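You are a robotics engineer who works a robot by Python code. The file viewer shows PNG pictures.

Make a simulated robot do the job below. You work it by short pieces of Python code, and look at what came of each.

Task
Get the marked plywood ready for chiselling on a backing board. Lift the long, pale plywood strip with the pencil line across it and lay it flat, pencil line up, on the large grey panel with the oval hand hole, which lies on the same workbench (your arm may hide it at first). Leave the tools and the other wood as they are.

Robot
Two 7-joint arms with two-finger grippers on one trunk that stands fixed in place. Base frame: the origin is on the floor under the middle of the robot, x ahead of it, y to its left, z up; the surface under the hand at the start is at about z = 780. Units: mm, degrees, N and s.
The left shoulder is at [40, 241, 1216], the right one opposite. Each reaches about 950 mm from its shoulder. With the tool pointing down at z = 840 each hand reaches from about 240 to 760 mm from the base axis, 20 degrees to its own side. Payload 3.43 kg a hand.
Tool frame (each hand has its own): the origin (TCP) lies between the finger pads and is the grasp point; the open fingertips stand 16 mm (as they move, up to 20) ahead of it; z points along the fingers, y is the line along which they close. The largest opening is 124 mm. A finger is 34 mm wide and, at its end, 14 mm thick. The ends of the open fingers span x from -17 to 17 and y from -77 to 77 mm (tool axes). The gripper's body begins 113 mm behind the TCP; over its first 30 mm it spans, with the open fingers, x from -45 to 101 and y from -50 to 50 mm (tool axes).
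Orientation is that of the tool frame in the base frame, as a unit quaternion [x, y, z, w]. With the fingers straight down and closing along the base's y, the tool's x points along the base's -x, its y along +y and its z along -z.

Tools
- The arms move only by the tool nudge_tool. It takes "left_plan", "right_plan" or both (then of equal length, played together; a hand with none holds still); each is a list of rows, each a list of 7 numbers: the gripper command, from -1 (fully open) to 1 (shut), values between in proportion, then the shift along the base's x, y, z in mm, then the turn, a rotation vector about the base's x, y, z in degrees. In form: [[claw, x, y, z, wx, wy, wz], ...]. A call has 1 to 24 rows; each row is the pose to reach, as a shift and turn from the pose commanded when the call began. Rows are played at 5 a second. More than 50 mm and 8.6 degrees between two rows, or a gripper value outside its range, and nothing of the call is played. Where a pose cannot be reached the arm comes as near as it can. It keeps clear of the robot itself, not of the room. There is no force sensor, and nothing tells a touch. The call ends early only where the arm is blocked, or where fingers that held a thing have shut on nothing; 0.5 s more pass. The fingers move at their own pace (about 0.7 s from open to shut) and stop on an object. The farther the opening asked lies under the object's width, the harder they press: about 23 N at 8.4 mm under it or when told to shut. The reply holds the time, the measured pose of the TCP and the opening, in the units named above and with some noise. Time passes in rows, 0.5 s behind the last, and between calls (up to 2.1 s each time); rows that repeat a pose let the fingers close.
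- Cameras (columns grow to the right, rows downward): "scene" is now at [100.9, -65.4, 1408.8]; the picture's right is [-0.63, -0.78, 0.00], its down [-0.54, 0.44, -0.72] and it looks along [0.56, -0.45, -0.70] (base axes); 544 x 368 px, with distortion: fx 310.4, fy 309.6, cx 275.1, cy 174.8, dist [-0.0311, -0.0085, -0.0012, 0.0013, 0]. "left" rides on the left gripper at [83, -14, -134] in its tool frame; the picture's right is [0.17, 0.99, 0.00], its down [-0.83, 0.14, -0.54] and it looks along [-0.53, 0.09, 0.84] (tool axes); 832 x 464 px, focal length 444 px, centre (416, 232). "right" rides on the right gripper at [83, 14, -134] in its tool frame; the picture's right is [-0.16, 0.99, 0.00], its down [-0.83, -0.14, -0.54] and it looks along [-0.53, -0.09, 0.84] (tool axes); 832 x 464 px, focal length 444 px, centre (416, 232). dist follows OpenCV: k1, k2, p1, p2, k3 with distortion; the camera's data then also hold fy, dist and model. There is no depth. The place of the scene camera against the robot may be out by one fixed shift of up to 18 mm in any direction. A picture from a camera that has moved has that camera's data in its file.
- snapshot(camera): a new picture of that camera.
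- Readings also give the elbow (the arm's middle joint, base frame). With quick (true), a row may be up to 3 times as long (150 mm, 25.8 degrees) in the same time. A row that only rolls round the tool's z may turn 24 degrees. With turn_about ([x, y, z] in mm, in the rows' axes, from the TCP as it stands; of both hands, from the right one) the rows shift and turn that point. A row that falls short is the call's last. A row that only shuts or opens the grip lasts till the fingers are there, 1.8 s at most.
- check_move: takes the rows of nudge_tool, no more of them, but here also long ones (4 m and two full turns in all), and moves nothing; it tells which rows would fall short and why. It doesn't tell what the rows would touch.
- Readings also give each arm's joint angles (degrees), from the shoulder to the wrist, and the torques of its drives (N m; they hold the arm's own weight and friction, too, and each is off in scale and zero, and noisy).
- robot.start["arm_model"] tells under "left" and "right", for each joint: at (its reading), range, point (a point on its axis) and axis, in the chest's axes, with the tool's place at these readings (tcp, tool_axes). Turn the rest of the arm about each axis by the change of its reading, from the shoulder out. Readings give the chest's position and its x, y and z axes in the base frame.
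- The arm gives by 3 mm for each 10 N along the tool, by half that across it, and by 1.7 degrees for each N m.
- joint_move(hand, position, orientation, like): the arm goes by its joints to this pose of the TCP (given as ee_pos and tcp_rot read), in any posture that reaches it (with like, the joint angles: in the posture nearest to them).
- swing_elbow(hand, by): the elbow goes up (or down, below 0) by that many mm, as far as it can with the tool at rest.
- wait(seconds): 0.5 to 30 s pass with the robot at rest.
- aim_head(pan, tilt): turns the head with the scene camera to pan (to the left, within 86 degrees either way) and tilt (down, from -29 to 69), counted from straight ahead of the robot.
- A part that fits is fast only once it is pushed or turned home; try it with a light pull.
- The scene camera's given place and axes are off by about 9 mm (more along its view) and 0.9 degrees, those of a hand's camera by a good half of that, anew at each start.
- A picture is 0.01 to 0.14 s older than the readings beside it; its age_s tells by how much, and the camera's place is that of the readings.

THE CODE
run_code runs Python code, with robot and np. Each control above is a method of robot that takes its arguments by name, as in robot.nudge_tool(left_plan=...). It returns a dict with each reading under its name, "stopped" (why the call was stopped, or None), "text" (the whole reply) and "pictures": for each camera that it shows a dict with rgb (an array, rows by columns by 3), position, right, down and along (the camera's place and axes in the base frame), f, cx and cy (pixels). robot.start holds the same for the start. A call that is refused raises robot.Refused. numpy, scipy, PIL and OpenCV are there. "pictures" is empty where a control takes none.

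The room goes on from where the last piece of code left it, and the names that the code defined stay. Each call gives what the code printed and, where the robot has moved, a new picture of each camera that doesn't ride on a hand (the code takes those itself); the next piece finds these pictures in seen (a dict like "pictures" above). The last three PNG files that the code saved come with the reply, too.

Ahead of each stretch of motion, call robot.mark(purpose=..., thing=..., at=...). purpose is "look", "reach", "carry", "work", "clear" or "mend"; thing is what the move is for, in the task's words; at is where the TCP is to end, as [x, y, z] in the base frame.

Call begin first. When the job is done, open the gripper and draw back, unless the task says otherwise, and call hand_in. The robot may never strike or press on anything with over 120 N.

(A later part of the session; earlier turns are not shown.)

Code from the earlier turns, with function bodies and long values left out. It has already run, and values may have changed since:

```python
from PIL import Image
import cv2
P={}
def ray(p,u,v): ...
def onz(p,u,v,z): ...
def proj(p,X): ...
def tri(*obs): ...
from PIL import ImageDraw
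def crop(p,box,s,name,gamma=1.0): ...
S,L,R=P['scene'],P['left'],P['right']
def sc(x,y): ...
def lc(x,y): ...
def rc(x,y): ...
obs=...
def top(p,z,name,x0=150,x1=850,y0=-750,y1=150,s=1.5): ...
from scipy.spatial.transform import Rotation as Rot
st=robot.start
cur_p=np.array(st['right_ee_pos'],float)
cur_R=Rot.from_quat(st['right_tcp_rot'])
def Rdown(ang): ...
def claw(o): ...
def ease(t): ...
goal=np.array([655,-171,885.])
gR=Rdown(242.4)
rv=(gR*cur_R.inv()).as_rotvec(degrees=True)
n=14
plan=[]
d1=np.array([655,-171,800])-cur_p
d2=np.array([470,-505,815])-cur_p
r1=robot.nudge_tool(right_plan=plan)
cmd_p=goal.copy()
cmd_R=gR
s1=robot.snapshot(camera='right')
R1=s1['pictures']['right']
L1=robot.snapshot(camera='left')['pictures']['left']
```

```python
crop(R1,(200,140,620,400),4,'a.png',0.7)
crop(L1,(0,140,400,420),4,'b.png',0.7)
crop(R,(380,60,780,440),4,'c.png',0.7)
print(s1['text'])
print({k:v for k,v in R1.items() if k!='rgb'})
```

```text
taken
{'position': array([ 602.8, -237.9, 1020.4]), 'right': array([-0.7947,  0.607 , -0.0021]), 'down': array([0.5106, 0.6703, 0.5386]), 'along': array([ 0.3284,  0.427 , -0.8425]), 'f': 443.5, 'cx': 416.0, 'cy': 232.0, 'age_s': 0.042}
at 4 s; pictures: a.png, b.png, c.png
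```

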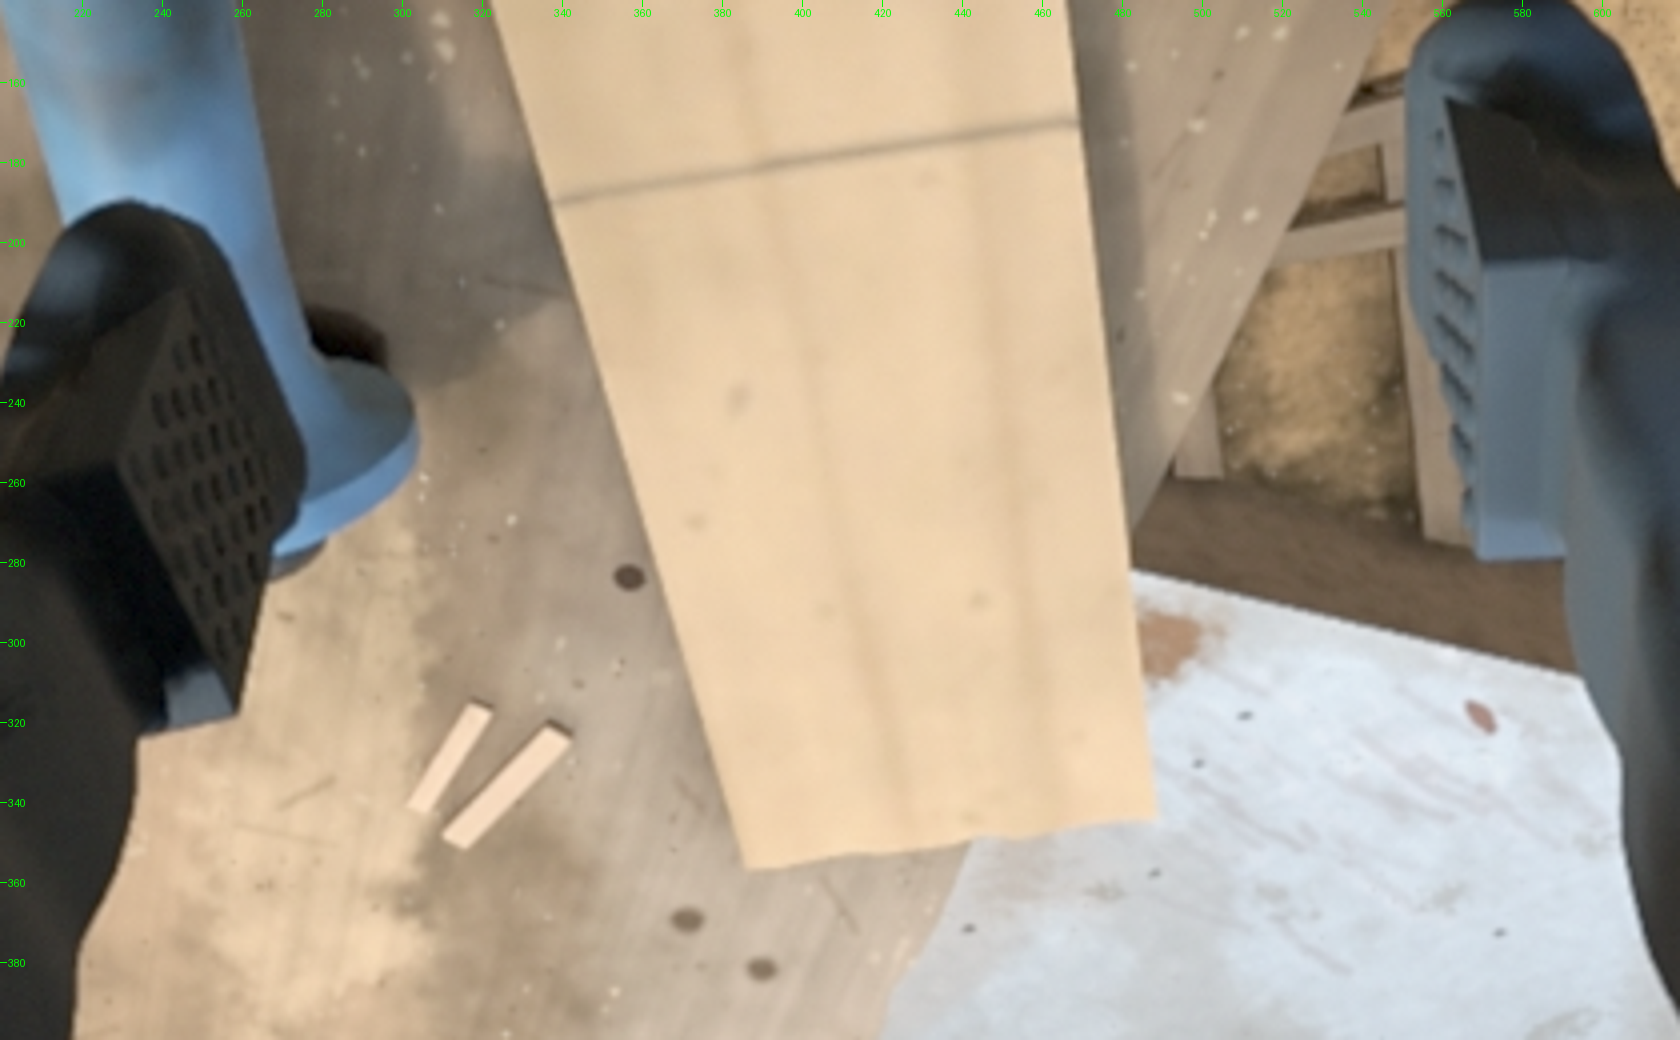

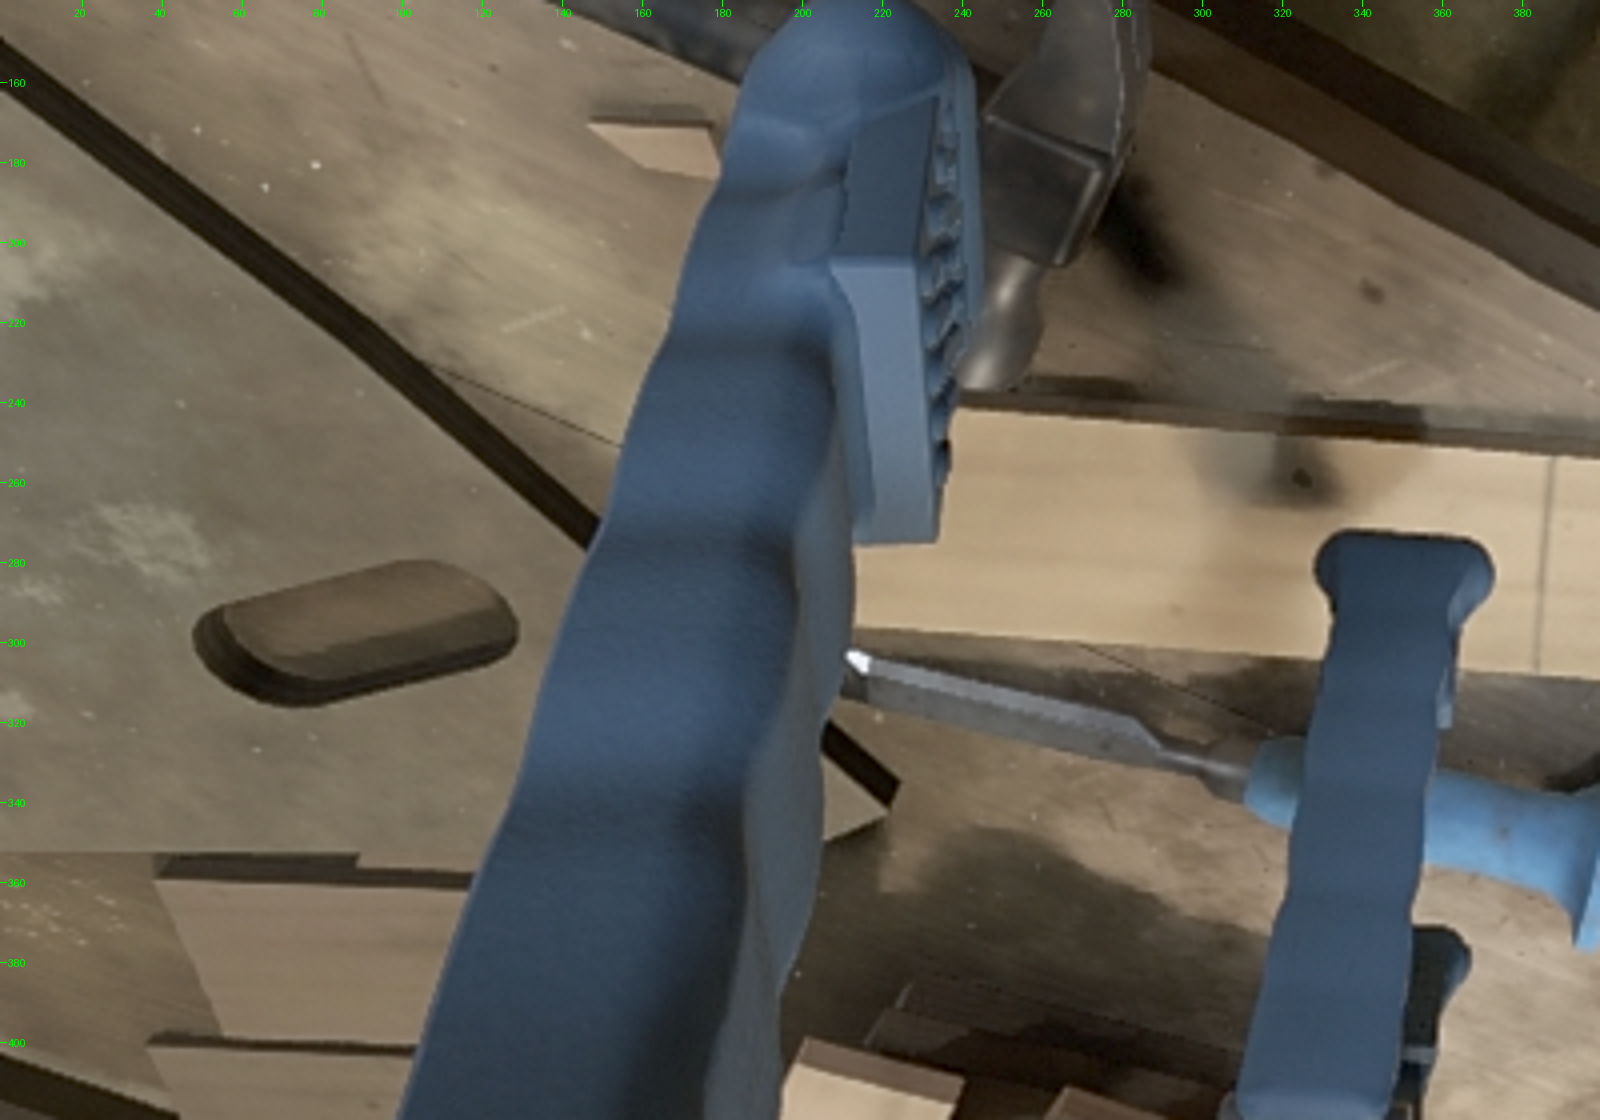

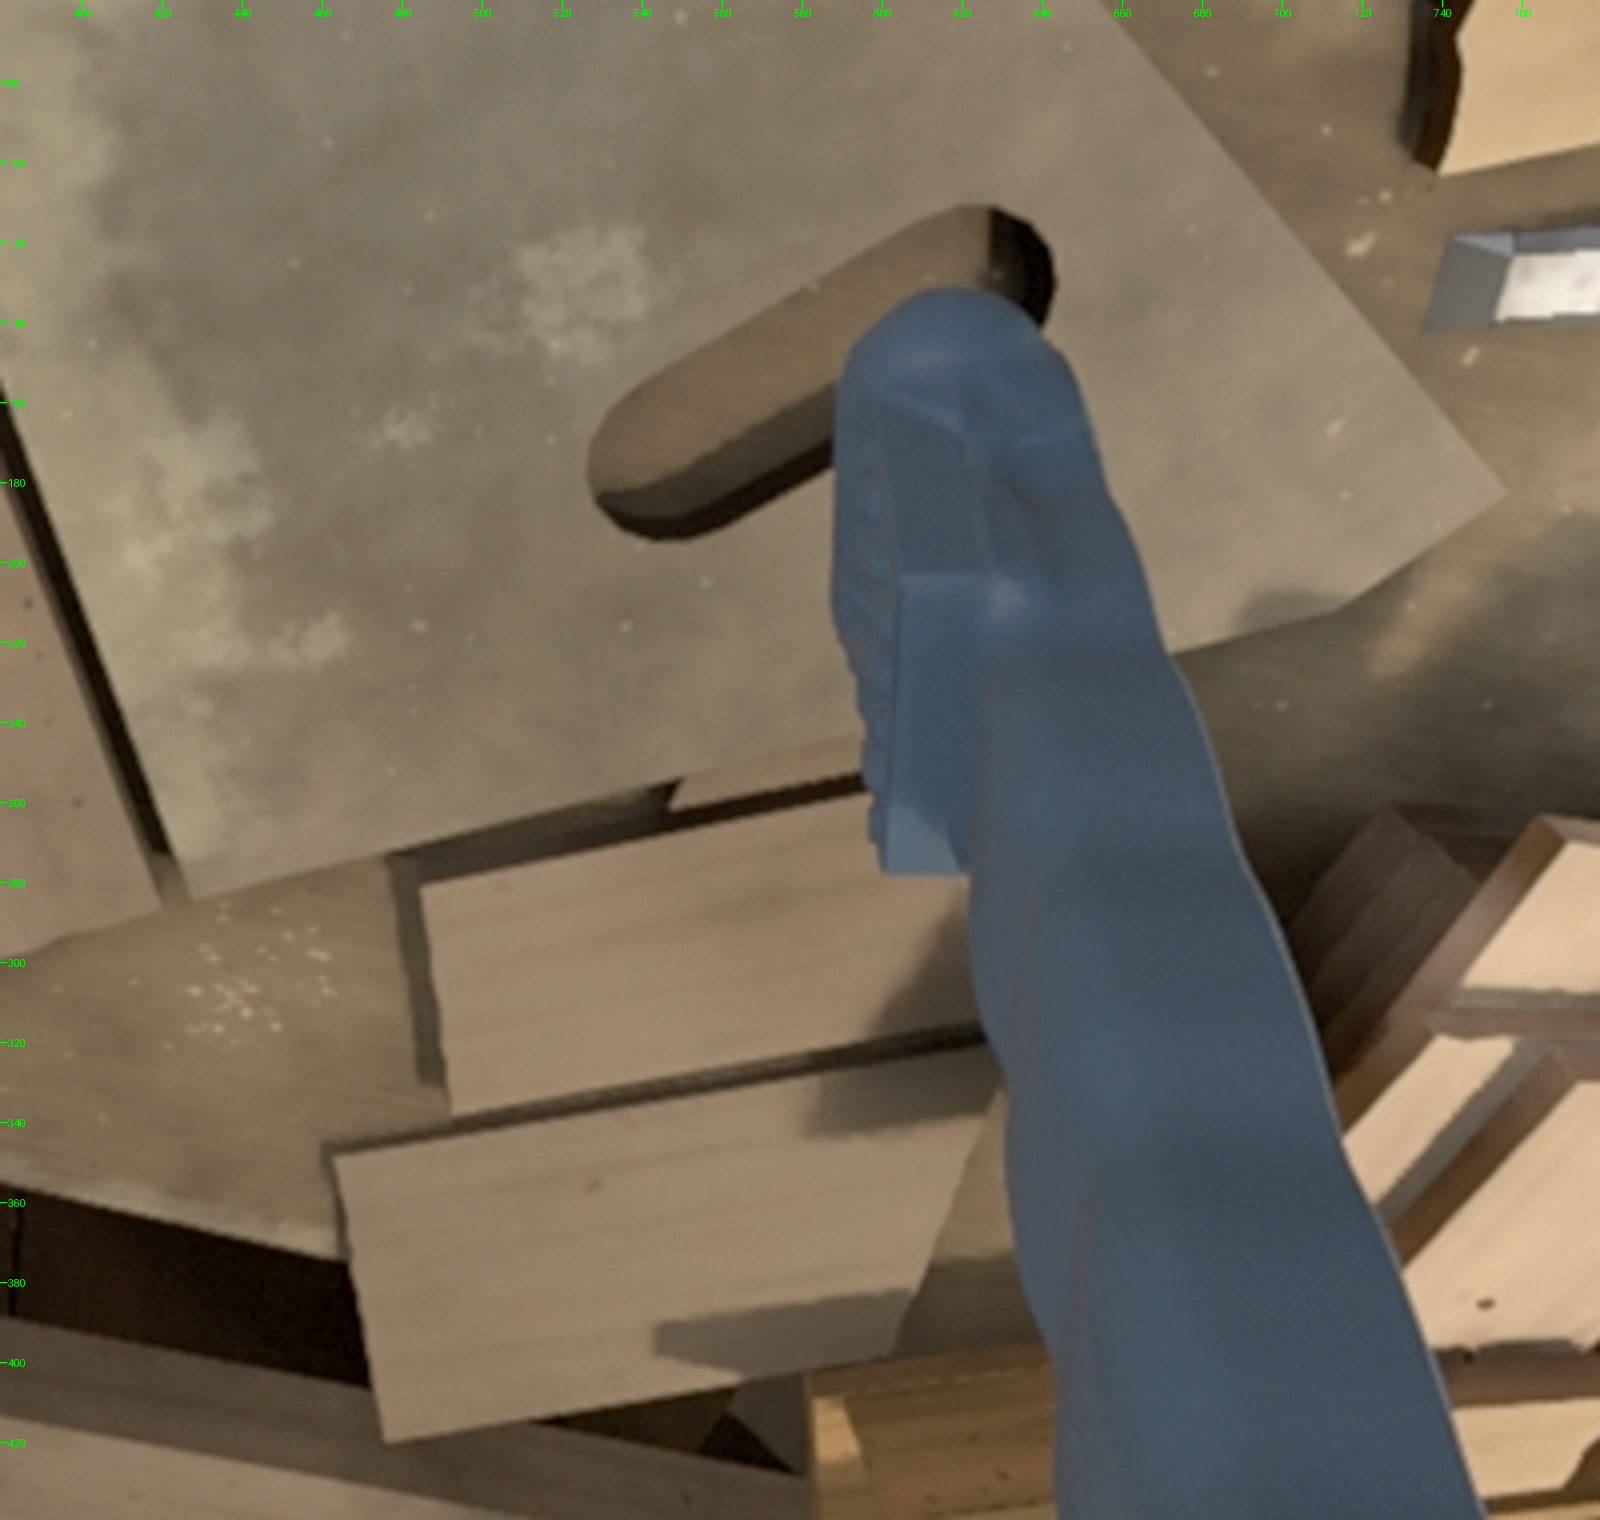

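```python
from scipy.optimize import least_squares
V={'S':(S,'s'),'L':(L,'l'),'R':(R,'r'),'R1':(R1,'r')}
def mk(v,x0,y0,s): return lambda x,y:(v,x0+x/s-.5,y0+y/s-.5)
s8=mk('S',90,165,8); s3=mk('S',0,0,3); l4=mk('L',180,200,4); l2=mk('L',0,0,2); lb=mk('L',0,140,4)
r4=mk('R',500,0,4); rb=mk('R',380,60,4); q4=mk('R1',200,140,4); q2=mk('R1',0,0,2)
ra6=mk('R',140,170,6); rb6=mk('R',550,110,6)
F={
'nearleft':('strip',[s8(77,583),l4(1359,257),q4(1158,820)]),
'farleft':('strip',[s8(118,397),l4(1303,467),q4(747,871)]),
'linefar':('strip',[s8(550,341),l4(817,434),q4(553,203)]),
'linenear':('strip',[s8(539,523),l4(834,217),q4(1080,121)]),
'farright':('strip',[s8(1168,256),r4(958,416)]),
'sp1':('strip',[l4(953,390),q4(738,399)]),'sp2':('strip',[l4(1028,428),q4(696,522)]),'sp3':('strip',[l4(1133,317),q4(980,599)]),
'knot':('bench',[s8(693,616),l4(652,51),q2(1068,128)]),
'nailA':('bench',[s8(67,382),l4(1357,495),q4(687,920)]),
'nailB':('bench',[s8(15,418),l4(1421,470),q4(762,969)]),
'chip1':(None,[l4(1138,543),q4(481,707)]),'chip2':(None,[l4(1231,584),q4(454,843)]),
'ptip':('panel',[s8(1090,122),l4(166,571),r4(1028,733)]),
'p2':('panel',[s8(1168,72),r4(858,850)]),
'p3':('panel',[s3(946,477),rb(195,900)]),
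'pd1':('panel',[lb(256,750),rb(626,627)]),'pd2':('panel',[lb(340,736),rb(706,581)]),
'b1':(None,[lb(154,878),rb(420,886),s3(893,480)]),'b2':(None,[lb(146,1043),rb(334,1157),s3(901,427)]),
'b3':(None,[lb(358,868),rb(668,811)]),
'paper':(None,[l2(1041,28),q2(1332,509)]),
'w1':(None,[l2(1483,150),q4(1245,716)]),'w2':(None,[l2(1501,184),q4(1198,763)]),'w3':(None,[l2(1569,226),q4(1154,873)]),'w4':(None,[l2(1536,337),q4(969,929)]),
'wc':(None,[l2(1273,272),s3(157,1009)]),
'f1':(None,[l2(1186,317),s3(237,957)]),'f2':(None,[l2(1359,354),s3(66,961)]),'f3':(None,[l2(1160,398),s3(254,875)]),
'f4':(None,[l2(640,32),s3(767,1070)]),'f5':(None,[l2(303,93),s3(1032,932)]),
'chipn':(None,[lb(588,124),s8(1286,600)]),
}
for k,(g,o) in F.items():
    oo=[(V[v][0],u,w) for v,u,w in o if v!='S']
    if len(oo)>1: print(k,tri(*oo))
# finger pad corners in tool frame
tool={'R':(np.array(st['right_ee_pos']),Rot.from_quat(st['right_tcp_rot']),124.2),'R1':(np.array(r1['right_ee_pos']),Rot.from_quat(r1['right_tcp_rot']),101.0)}
for nm,sg,o in [('c1',-1,ra6(356,561)),('c2',-1,ra6(556,931)),('c1',1,rb6(331,571)),('c2',1,rb6(307,1010)),('c1',-1,q4(117,461)),('c2',-1,q4(238,714)),('c1',1,q4(1482,263)),('c2',1,q4(1477,559))]:
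    p,Rr,op=tool[o[0]]; a,d=ray(V[o[0]][0],*o[1:]); a=Rr.inv().apply(a-p); d=Rr.inv().apply(d)
    print(o[0],nm,sg,(a+d*(sg*op/2-a[1])/d[1]).round(1), a.round(1))
def adj(p,e):
    M=np.stack([p['right'],p['down'],p['along']],1); M2=M@Rot.from_rotvec(e[3:],degrees=True).as_matrix()
    q=dict(p); q['position']=p['position']+M@e[:3]; q['right'],q['down'],q['along']=M2.T; return q
def BA(F,extra=None):
    names=list(F)
    X0=np.array([tri(*[(V[v][0],u,w) for v,u,w in F[k][1]])[0] for k in names])
    def un(x): return {'s':x[:6],'l':x[6:12],'r':x[12:18]},dict(zip(['bench','strip','panel'],x[18:21])),x[21:31],x[31:].reshape(-1,3)
    def res(x):
        E,Z,ex,X=un(x); C={v:adj(p,E[c]) for v,(p,c) in V.items()}; r=[]
        for k,Xk in zip(names,X):
            g,o=F[k]
            for v,u,w in o: r+=list((proj(C[v],Xk)[0]-[u,w])/0.7)
            if g: r.append((Xk[2]-Z[g])/0.5)
        r+=list(E['s']/[10,10,14,.7,.7,.7])+list(E['l']/[3,3,4,.4,.4,.4])+list(E['r']/[3,3,4,.4,.4,.4])+list(ex/30)
        if extra: r+=extra(C,ex)
        return np.array(r)
    sol=least_squares(res,np.r_[np.zeros(18),780,790,792,np.zeros(10),X0.ravel()],loss='soft_l1',x_scale='jac')
    E,Z,ex,X=un(sol.x); cov=np.linalg.pinv(sol.jac.T@sol.jac)
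    print('cost',sol.cost,len(sol.fun),{k:v.round(2) for k,v in E.items()},Z,np.sqrt(np.diag(cov))[18:21],ex.round(1))
    return E,Z,dict(zip(names,X)),{v:adj(p,E[c]) for v,(p,c) in V.items()},sol
E,Z,X,C,sol=BA(F)
for k in X: print(k,X[k].round(1))
```

```text
nearleft (array([707.7, -11.1, 788.4]), [2.5, 2.5])
farleft (array([777.5, -44.6, 785.5]), [3.4, 3.4])
linefar (array([ 715.3, -169.1,  780.7]), [0.4, 0.4])
linenear (array([ 644.5, -133.5,  785.3]), [0.6, 0.6])
sp1 (array([ 713.5, -126.6,  783.4]), [1.4, 1.4])
sp2 (array([ 734.2, -112.2,  783.7]), [1.7, 1.7])
sp3 (array([705. , -72. , 786.7]), [1.5, 1.5])
knot (array([ 586.6, -159. ,  776.3]), [2.0, 2.0])
nailA (array([802.7, -33.7, 777. ]), [3.5, 3.5])
nailB (array([799.2, -13.9, 777.8]), [3.6, 3.6])
chip1 (array([797.2, -99.7, 776. ]), [2.5, 2.5])
chip2 (array([823.5, -78.6, 778. ]), [3.4, 3.4])
ptip (array([ 680.2, -353.9,  799.9]), [1.2, 1.2])
pd1 (array([ 595.9, -504. ,  797. ]), [0.4, 0.4])
pd2 (array([ 602.8, -486.2,  790.4]), [1.3, 1.3])
b1 (array([ 628.1, -579.8,  791.6]), [0.3, 0.3])
b2 (array([ 690.6, -653.1,  786.7]), [0.7, 0.7])
b3 (array([ 649.3, -524.5,  788.8]), [0.0, 0.0])
paper (array([531.9,  77.3, 679.3]), [35.7, 35.7])
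w1 (array([904.8, 579.7, 136.5]), [7.4, 7.4])
w2 (array([953.8, 599.9, 134.4]), [7.5, 7.5])
w3 (array([1036.8,  675.4,  133.1]), [7.9, 7.9])
w4 (array([1178.1,  644.5,  131.9]), [8.5, 8.5])
R c1 -1 [ 15.7 -62.1 -28.8] [  82.8   13.9 -134.3]
R c2 -1 [ -9.8 -62.1 -28.7] [  82.8   13.9 -134.3]
R c1 1 [  4.9  62.1 -10.9] [  82.8   13.9 -134.3]
R c2 1 [-24.2  62.1 -12.1] [  82.8   13.9 -134.3]
R1 c1 -1 [ 19.4 -50.5 -30.7] [  84.4   15.8 -135.4]
R1 c2 -1 [ -5.6 -50.5 -31. ] [  84.4   15.8 -135.4]
R1 c1 1 [ 12.1  50.5 -18.5] [  84.4   15.8 -135.4]
R1 c2 1 [-16.6  50.5 -18.8] [  84.4   15.8 -135.4]
cost 136.50054134449812 196 {'s': array([ -6.24, -11.47,   4.84,   0.45,   0.5 ,  -0.48]), 'l': array([ 0.74,  0.87, -0.02, -0.11,  0.06,  0.43]), 'r': array([ 2.49,  2.41, 12.59,  0.26, -0.11, -0.21])} {'bench': np.float64(778.7503946647629), 'strip': np.float64(788.1204054870954), 'panel': np.float64(793.4510886234201)} [6.86525638 6.69585122 6.97808133] [ 0. -0. -0.  0. -0.  0. -0. -0.  0. -0.]
nearleft [708.4 -11.7 788.1]
farleft [774.8 -45.2 788. ]
linefar [ 711.  -166.4  788.1]
linenear [ 645.  -132.2  788.1]
farright [ 615.7 -344.9  788.2]
sp1 [ 711.  -125.4  788.1]
sp2 [ 731.1 -111.4  788.1]
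sp3 [704.5 -71.9 788.2]
knot [ 589.2 -156.8  778.6]
nailA [799.9 -34.1 778.8]
nailB [797.1 -14.5 778.8]
chip1 [791.5 -99.2 780.9]
chip2 [817.8 -78.6 782.2]
ptip [ 683.8 -358.5  793.6]
p2 [ 688.5 -393.7  793.5]
p3 [ 595.1 -619.7  793.5]
pd1 [ 597.2 -506.4  793.7]
pd2 [ 599.8 -487.7  793. ]
b1 [ 627.3 -579.4  790.5]
b2 [ 687.7 -649.7  787.1]
b3 [ 649.4 -526.1  786.4]
paper [520.9  85.6 587.2]
w1 [911.9 585.  127.2]
w2 [960.8 604.6 126. ]
w3 [1044.1  680.1  125.2]
w4 [1182.9  645.6  128.2]
wc [944.  330.7 175.6]
f1 [1021.7  253.4   70. ]
f2 [1137.8  444.2  107. ]
f3 [1096.8  188.7  120.1]
f4 [ 454.4 -260.4   20.2]
f5 [ 360.5 -695.8  -30.6]
chipn [ 479.2 -296.6  787.7]
at 4 s; pictures: none, as the robot has not moved
```

```python
F.pop('paper')
E,Z,X,C,sol=BA(F)
def toolpose(p):
    # tool pose that goes with a right-camera picture
    M0=np.stack([R['right'],R['down'],R['along']],1); M=np.stack([p['right'],p['down'],p['along']],1)
    dR=Rot.from_matrix(M@np.linalg.inv(M0)); 
    return p['position']+dR.apply(np.array(st['right_ee_pos'])-R['position']), dR*Rot.from_quat(st['right_tcp_rot'])
print(toolpose(R1)[0],toolpose(R1)[1].as_quat())
def overlay(p,cam,pts,box,s,gamma=0.6):
    crop(p,box,s,'/tmp/t.bmp',gamma); im=Image.open('/tmp/t.bmp').copy(); d=ImageDraw.Draw(im)
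    for Q in pts:
        uv=(proj(cam,Q)-box[:2]+.5)*s
        h=cv2.convexHull(uv.astype(np.float32))[:,0]; d.line([tuple(a) for a in h]+[tuple(h[0])],fill=(255,0,0))
    return im
rng=np.random.default_rng(0); U=rng.normal(size=(3000,3)); U/=np.linalg.norm(U,axis=1)[:,None]
def caps(pic,op,zt,rho=7.3):
    p,Rr=toolpose(pic)
    return [p+Rr.apply(np.vstack([U*rho+[sx*(17-rho),sg*(op/2+rho),zt-rho] for sx in(-1,1)])) for sg in(-1,1)]
overlay(R,R,caps(R,124.2,16),(140,100,700,340),3).save('a.png')
overlay(R1,R1,caps(R1,101,18),(140,100,700,340),3).save('b.png')
overlay(L1,L1,caps(R1,101,18),(290,255,410,405),8).save('c.png')
```

```text
cost 20.579232145570977 192 {'s': array([ -4.2 , -11.41,   3.35,   0.45,   0.4 ,  -0.42]), 'l': array([ 0.22,  0.36, -0.59, -0.18,  0.19,  0.45]), 'r': array([ 2.04,  2.25, 13.2 ,  0.18, -0.17, -0.09])} {'bench': np.float64(777.6395218391606), 'strip': np.float64(787.1188650293334), 'panel': np.float64(791.9590374124331)} [6.70264176 6.53864217 6.88329343] [ 0.  0. -0.  0.  0. -0. -0.  0.  0. -0.]
[ 654.12479916 -171.8345936   885.92369328] [-0.51526734  0.85702671 -0.00216829 -0.00028303]
at 4 s; pictures: a.png, b.png, c.png
```

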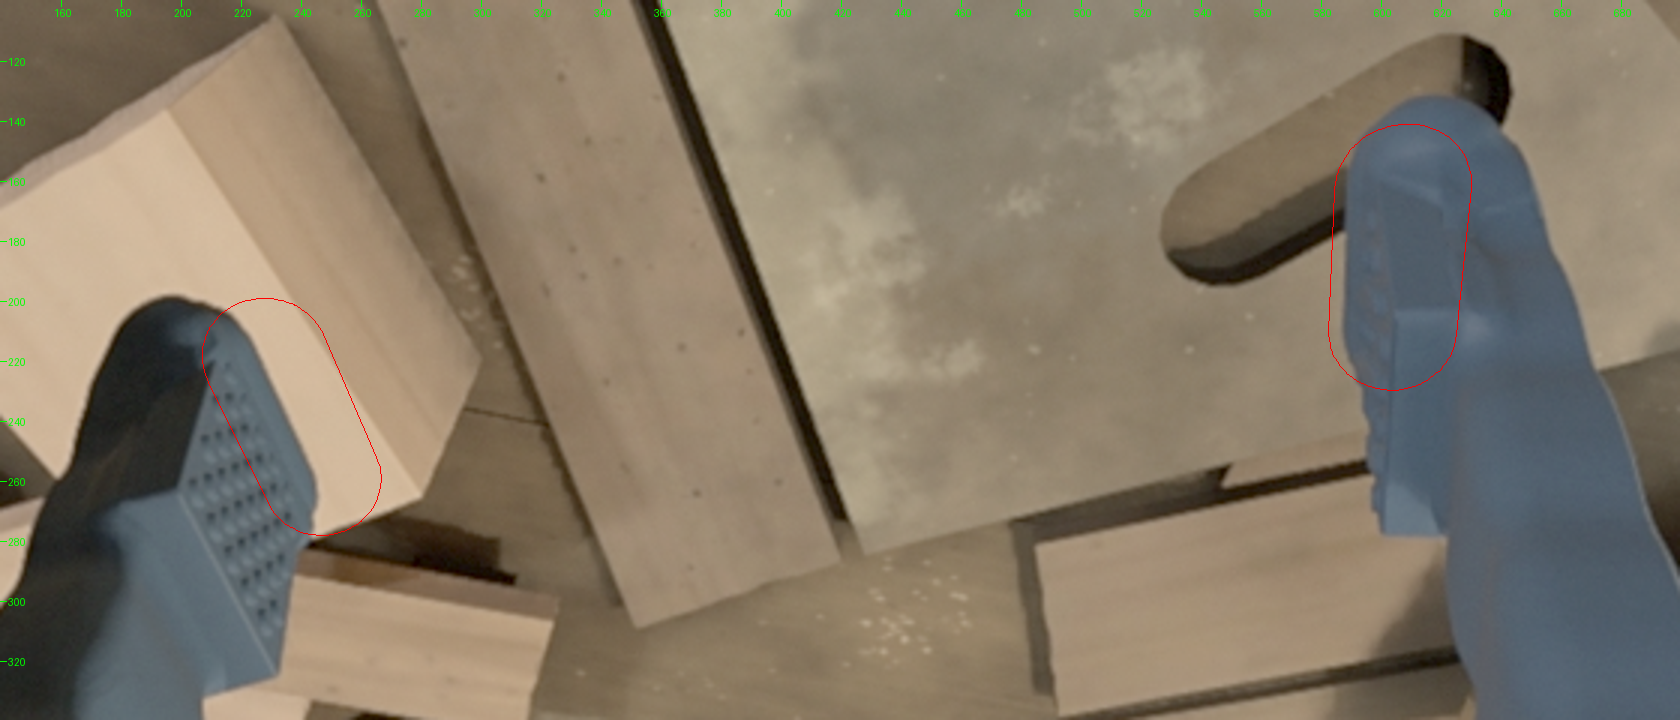

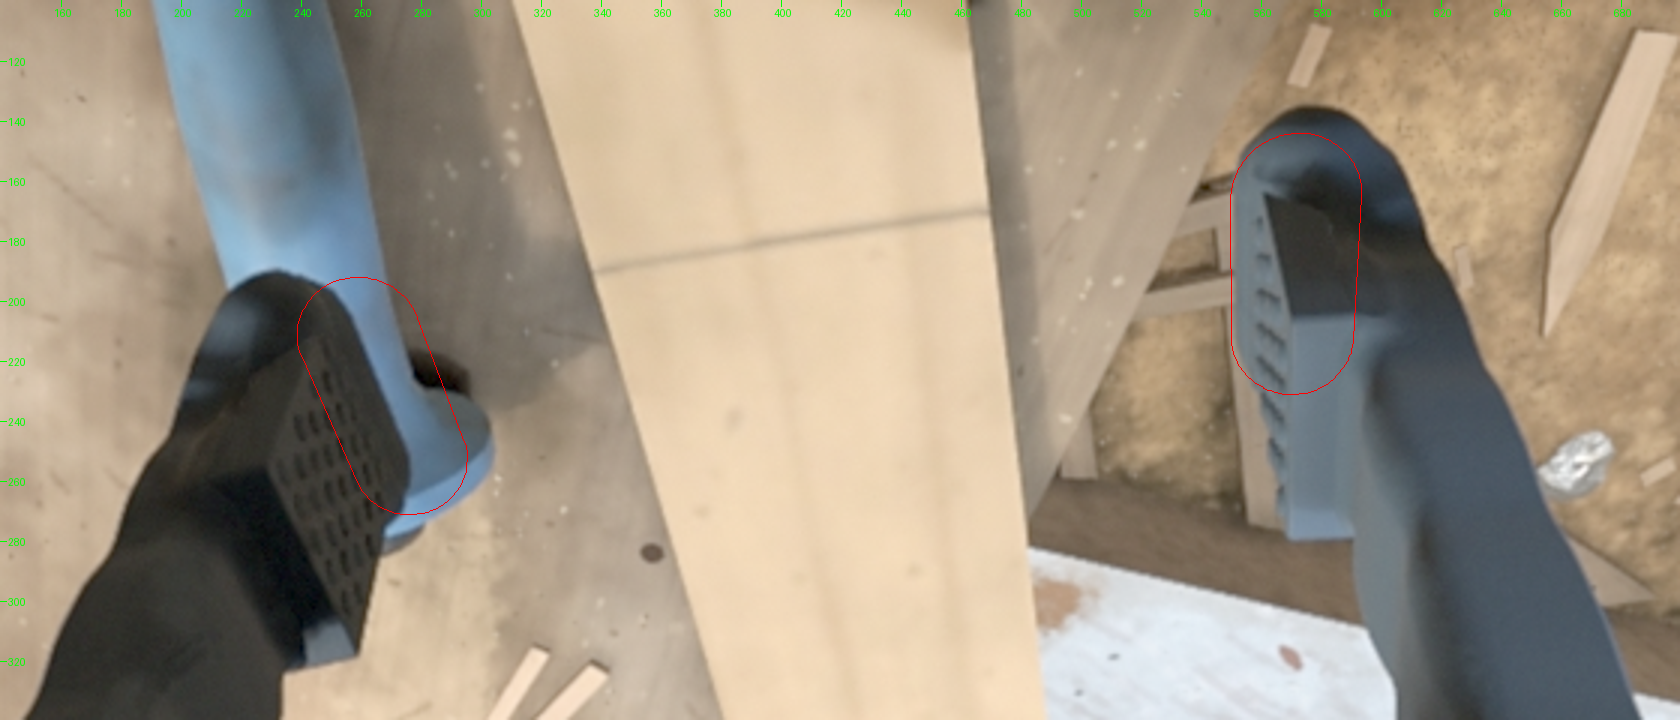

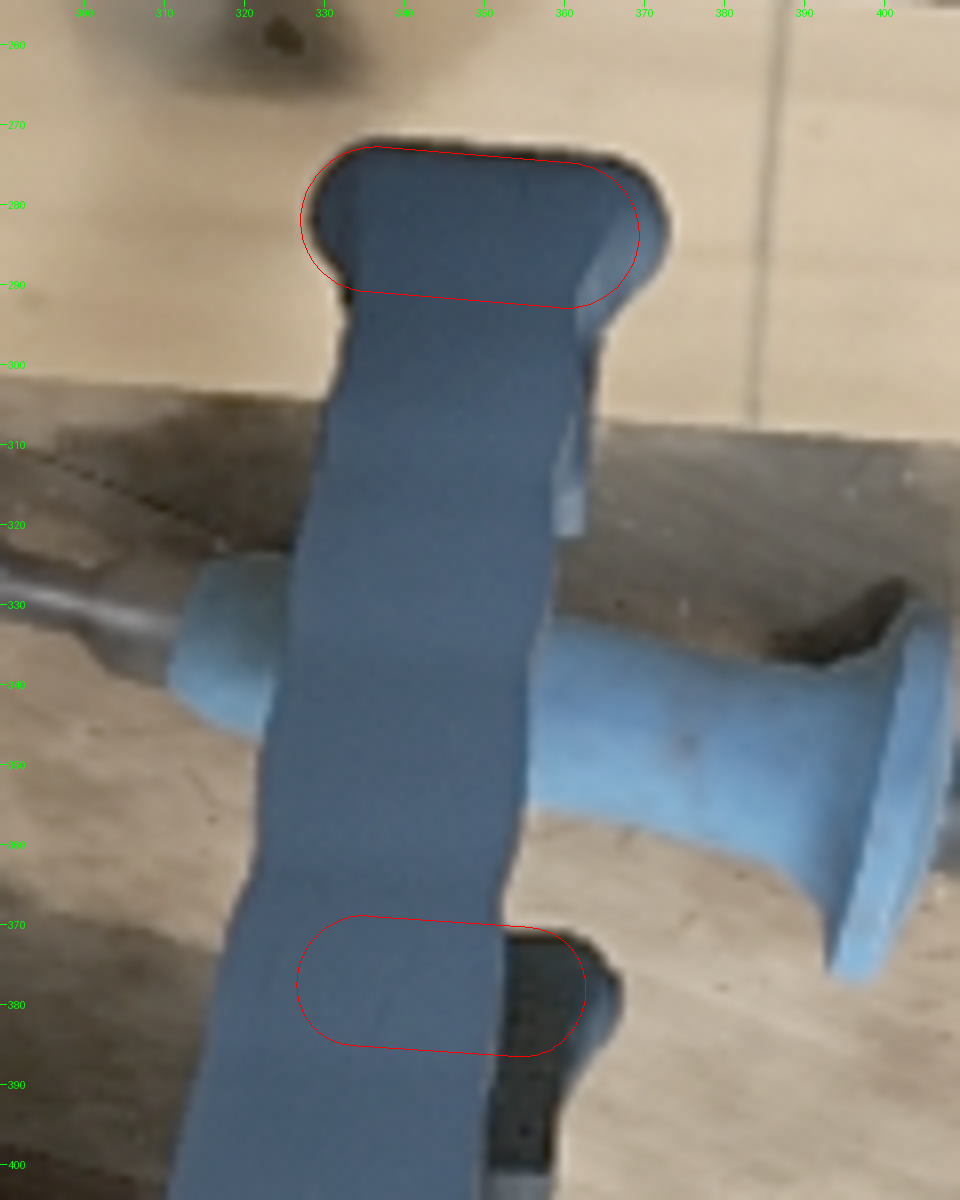

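```python
a3=mk('R',140,100,3); b3=mk('R1',140,100,3); c8=mk('L',290,255,8)
SIL=[ # (pixel, pose picture, opening, finger sign)
*[(a3(*q),R,124.2,-1) for q in [(225,311),(247,340),(280,402),(312,468),(317,495)]],
*[(a3(*q),R,124.2,1) for q in [(1366,138),(1349,175),(1346,250),(1344,330),(1435,96)]],
*[(b3(*q),R1,101,-1) for q in [(325,289),(349,322),(380,392),(406,452),(410,475)]],
*[(b3(*q),R1,101,1) for q in [(1247,143),(1234,180),(1233,260),(1236,340),(1310,106)]],
*[(c8(*q),R1,101,1) for q in [(310,215),(330,162),(385,137),(480,143),(600,153),(650,180),(669,228)]],
*[(c8(*q),R1,101,-1) for q in [(520,928),(565,931),(605,953),(623,993)]]]
def segdist(o,d,a,b):
    M=np.eye(3)-np.outer(d,d); A=M@(a-o); B=M@(b-o); t=np.clip(-A@(B-A)/((B-A)@(B-A)),0,1); return np.linalg.norm(A+t*(B-A))
TP={id(R):toolpose(R),id(R1):toolpose(R1)}
def extra(C,ex):
    rho=7.3+ex[0]; hw=17+ex[1]; r=[ex[0]/1.,ex[1]/.7,ex[2]/.7,ex[3]/.7]
    for (v,u,w),pic,op,sg in SIL:
        p,Rr=TP[id(pic)]; zt=16 if op>120 else 18.5+ex[3]
        a,b=[p+Rr.apply([sx*(hw-rho),sg*(op/2+rho+ex[2]),zt-rho]) for sx in(-1,1)]
        r.append((segdist(*ray(C[v],u,w),a,b)-rho)/0.7)
    return r
E,Z,X,C,sol=BA(F,extra)
print(sol.fun[-len(SIL):].round(1))
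for k in X: print(k,X[k].round(1))
overlay(R1,C['R1'],caps(R1,101,18),(140,100,700,340),3).save('b.png')
top(C['S'],Z['panel'],'a.png'); top(C['R1'],Z['strip'],'c.png',550,850,-300,50,3)
```

```text
cost 47.50312870728716 227 {'s': array([ -5.7 , -12.27,   2.94,   0.55,   0.69,  -0.02]), 'l': array([-0.94,  3.01, -2.34, -0.31, -0.05,  0.91]), 'r': array([ 0.73,  1.68,  8.31,  0.08, -0.43,  0.33])} {'bench': np.float64(782.2174632906432), 'strip': np.float64(791.6306535909864), 'panel': np.float64(797.2414610514343)} [1.86379104 1.6539217  2.51724892] [-2.9  1.2 -1.1  0.1 -0.   0.   0.  -0.   0.  -0. ]
[ 0.9 -0.3 -0.8 -1.   0.2 -2.4 -0.  -0.  -0.2  0.4  1.2 -0.3 -0.5 -0.6  0.3 -1.3  0.8  1.2  0.8 -0.7  2.5 -0.6  0.8  0.9  0.6 -1.9  0.7 -1.4 -1.3
  2.3  9.4]
nearleft [710.8 -15.3 791.6]
farleft [777.1 -49.5 791.6]
linefar [ 711.6 -170.3  791.6]
linenear [ 646.  -135.4  791.6]
farright [ 614.4 -347.3  791.7]
sp1 [ 712.1 -129.3  791.6]
sp2 [ 732.5 -115.5  791.6]
sp3 [706.2 -75.6 791.7]
knot [ 589.9 -159.5  782. ]
nailA [802.4 -38.5 782.3]
nailB [799.9 -18.9 782.3]
chip1 [ 793.3 -103.8  784.4]
chip2 [819.9 -83.3 785.6]
ptip [ 682.2 -361.7  797.4]
p2 [ 686.6 -396.9  797.3]
p3 [ 590.9 -622.   797.3]
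pd1 [ 594.2 -508.6  797.4]
pd2 [ 596.9 -489.9  796.8]
b1 [ 624.  -582.2  793.8]
b2 [ 684.1 -653.6  790.2]
b3 [ 646.4 -529.   789.9]
w1 [922.1 581.8 131.4]
w2 [971.5 601.3 130. ]
w3 [1056.3  676.9  128.5]
w4 [1196.   642.   130.7]
wc [951.9 326.7 179.2]
f1 [1030.4  249.    72.2]
f2 [1148.   439.4  110.5]
f3 [1105.9  183.7  121.5]
f4 [ 457.1 -261.1   22.5]
f5 [ 359.8 -695.6  -28.8]
chipn [ 478.3 -298.2  791. ]
at 4 s; pictures: b.png, a.png, c.png
```

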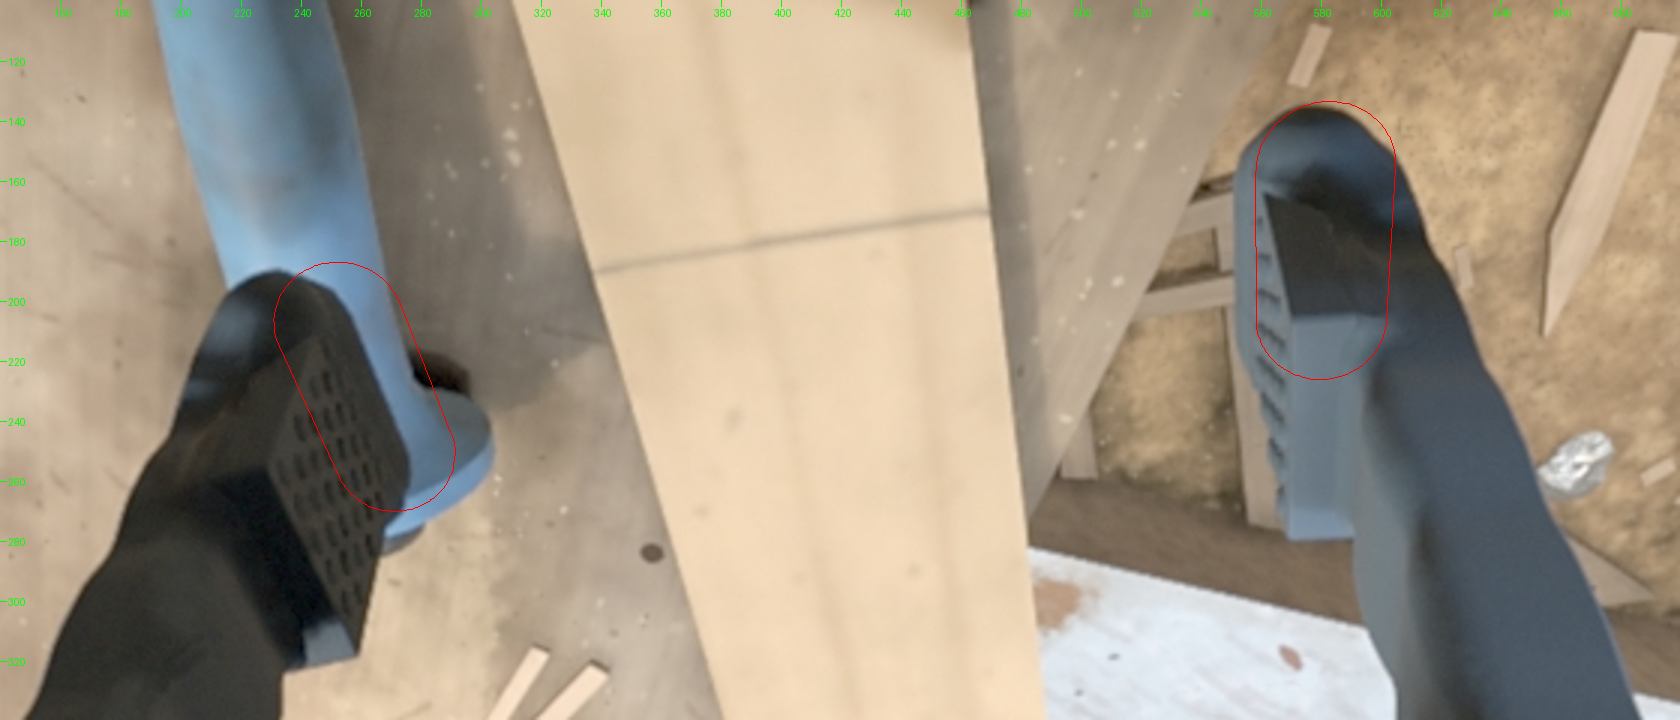

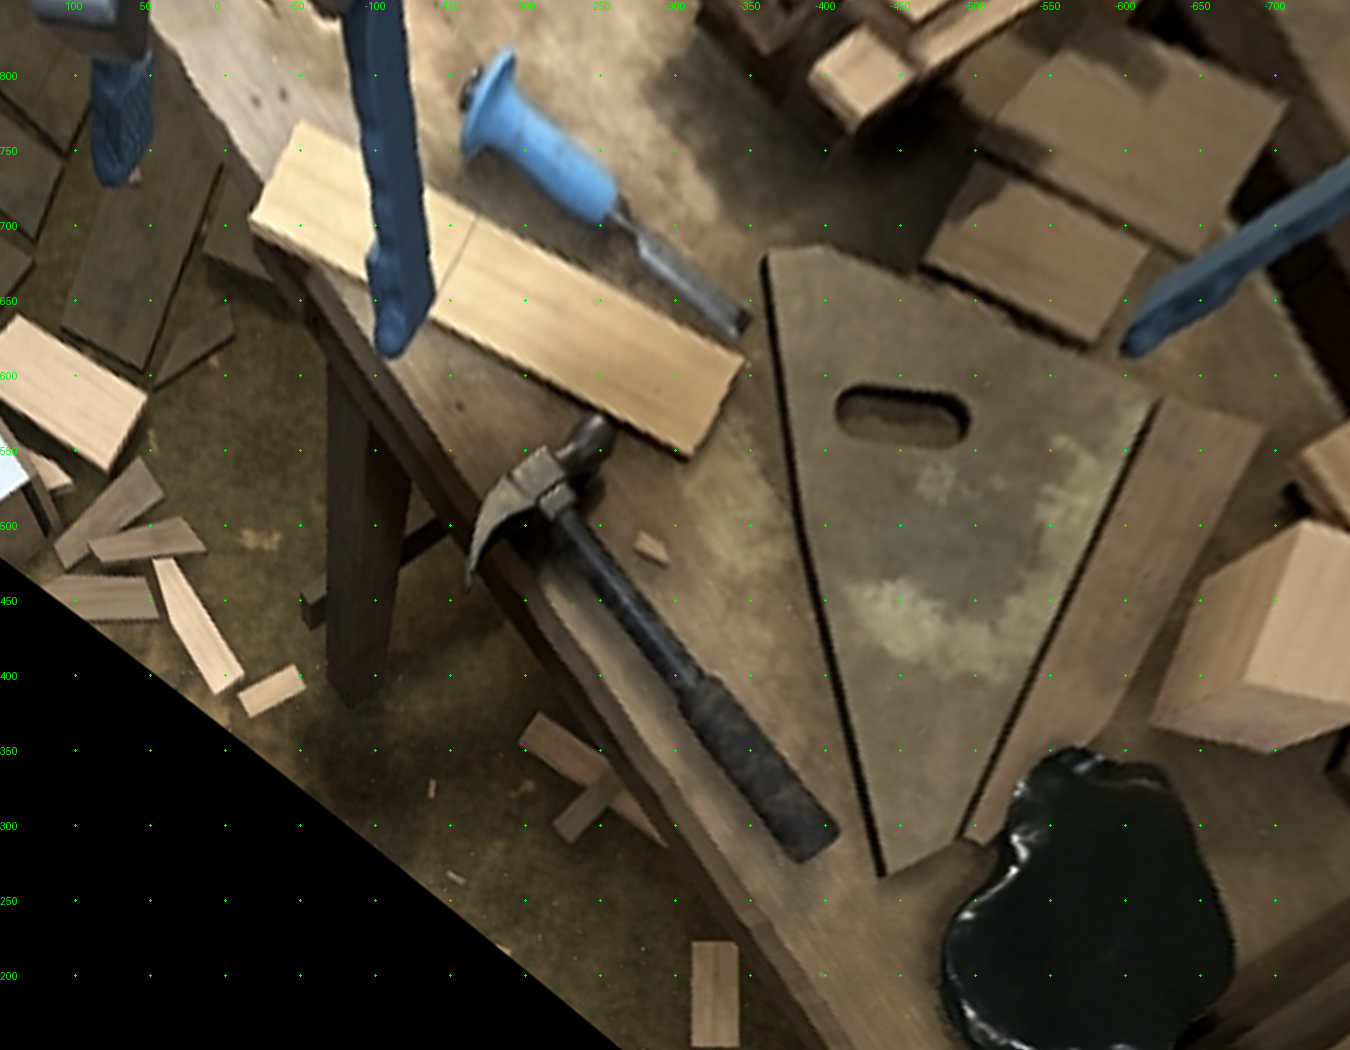

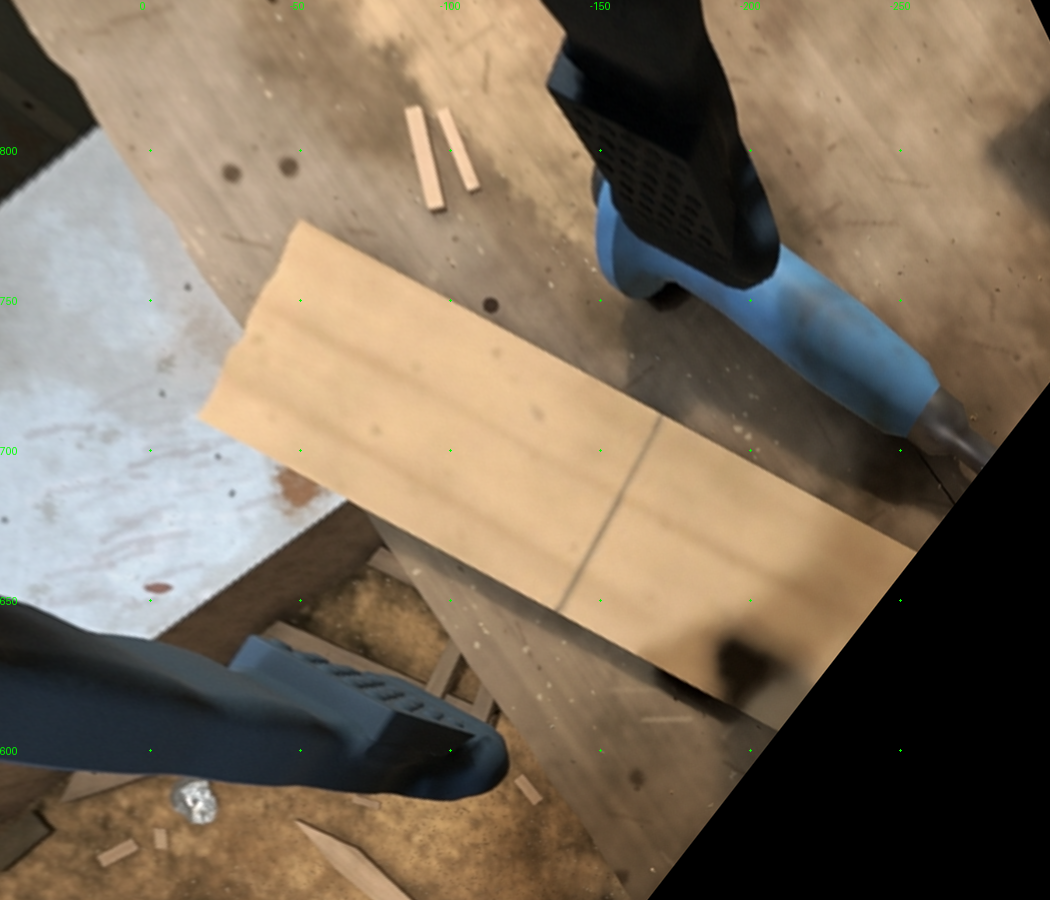

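```python
def rows_to(goal,gR,n,c0,c1,fz=lambda s:s,fxy=lambda s:s):
    rv=(gR*cmd_R.inv()).as_rotvec(degrees=True); out=[]
    for i in range(1,n+1):
        s=ease(i/n); d=(goal-cmd_p)*np.array([fxy(s),fxy(s),fz(s)])
        out.append([float(c0+(c1-c0)*s),*map(float,d),*map(float,rv*s)])
    return out
goal=np.array([662,-179.5,824.]); gR=Rdown(241.7)
r2=robot.nudge_tool(right_plan=rows_to(goal,gR,4,claw(89),claw(89))); print(r2['text'])
cmd_p,cmd_R=goal,gR
R2=robot.snapshot(camera='right')['pictures']['right']; L2=robot.snapshot(camera='left')['pictures']['left']
print(toolpose(R2)[0],toolpose(R2)[1].as_quat())
crop(R2,(0,0,832,464),2,'a.png',0.7);crop(L2,(250,200,450,380),8,'b.png',0.7)
```

```text
time_s: 4.9
left_ee_pos: [489.8, -40.5, 1020.9]
left_tcp_rot: [0.269, 0.963, 0.0, 0.001]
left_opening: 124.1
left_joint angles: [94.4, 11.2, -87.4, 91.4, 132.0, -114.2, 87.0]
left_joint torques: [22.82, -0.23, 11.61, -1.11, 0.26, 0.08, 0.15]
left_elbow: [405.2, 280.2, 1246.8]
right_ee_pos: [662.2, -177.5, 822.7]
right_tcp_rot: [-0.513, 0.858, 0.001, -0.001]
right_opening: 88.8
right_joint angles: [58.0, 14.2, -45.7, 57.2, 86.8, -121.8, 7.3]
right_joint torques: [25.85, 0.31, 5.07, 8.28, -0.15, 0.02, 0.08]
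right_elbow: [354.5, -309.3, 1041.1]
right joints allow a turn about the tool's z of: [160.0, -180.0]
chest position: [-0.3, 0.2, 1215.8]
chest axes: [[1.0, 0.0, 0.0], [0.0, 1.0, 0.0], [0.0, 0.0, 1.0]]
head pan, tilt: [-38.9, 44.2]
[ 662.76158976 -179.36153722  823.07759619] [-0.51215765  0.85888914 -0.00117689 -0.0016093 ]
at 5 s; pictures: scene, a.png, b.png
```

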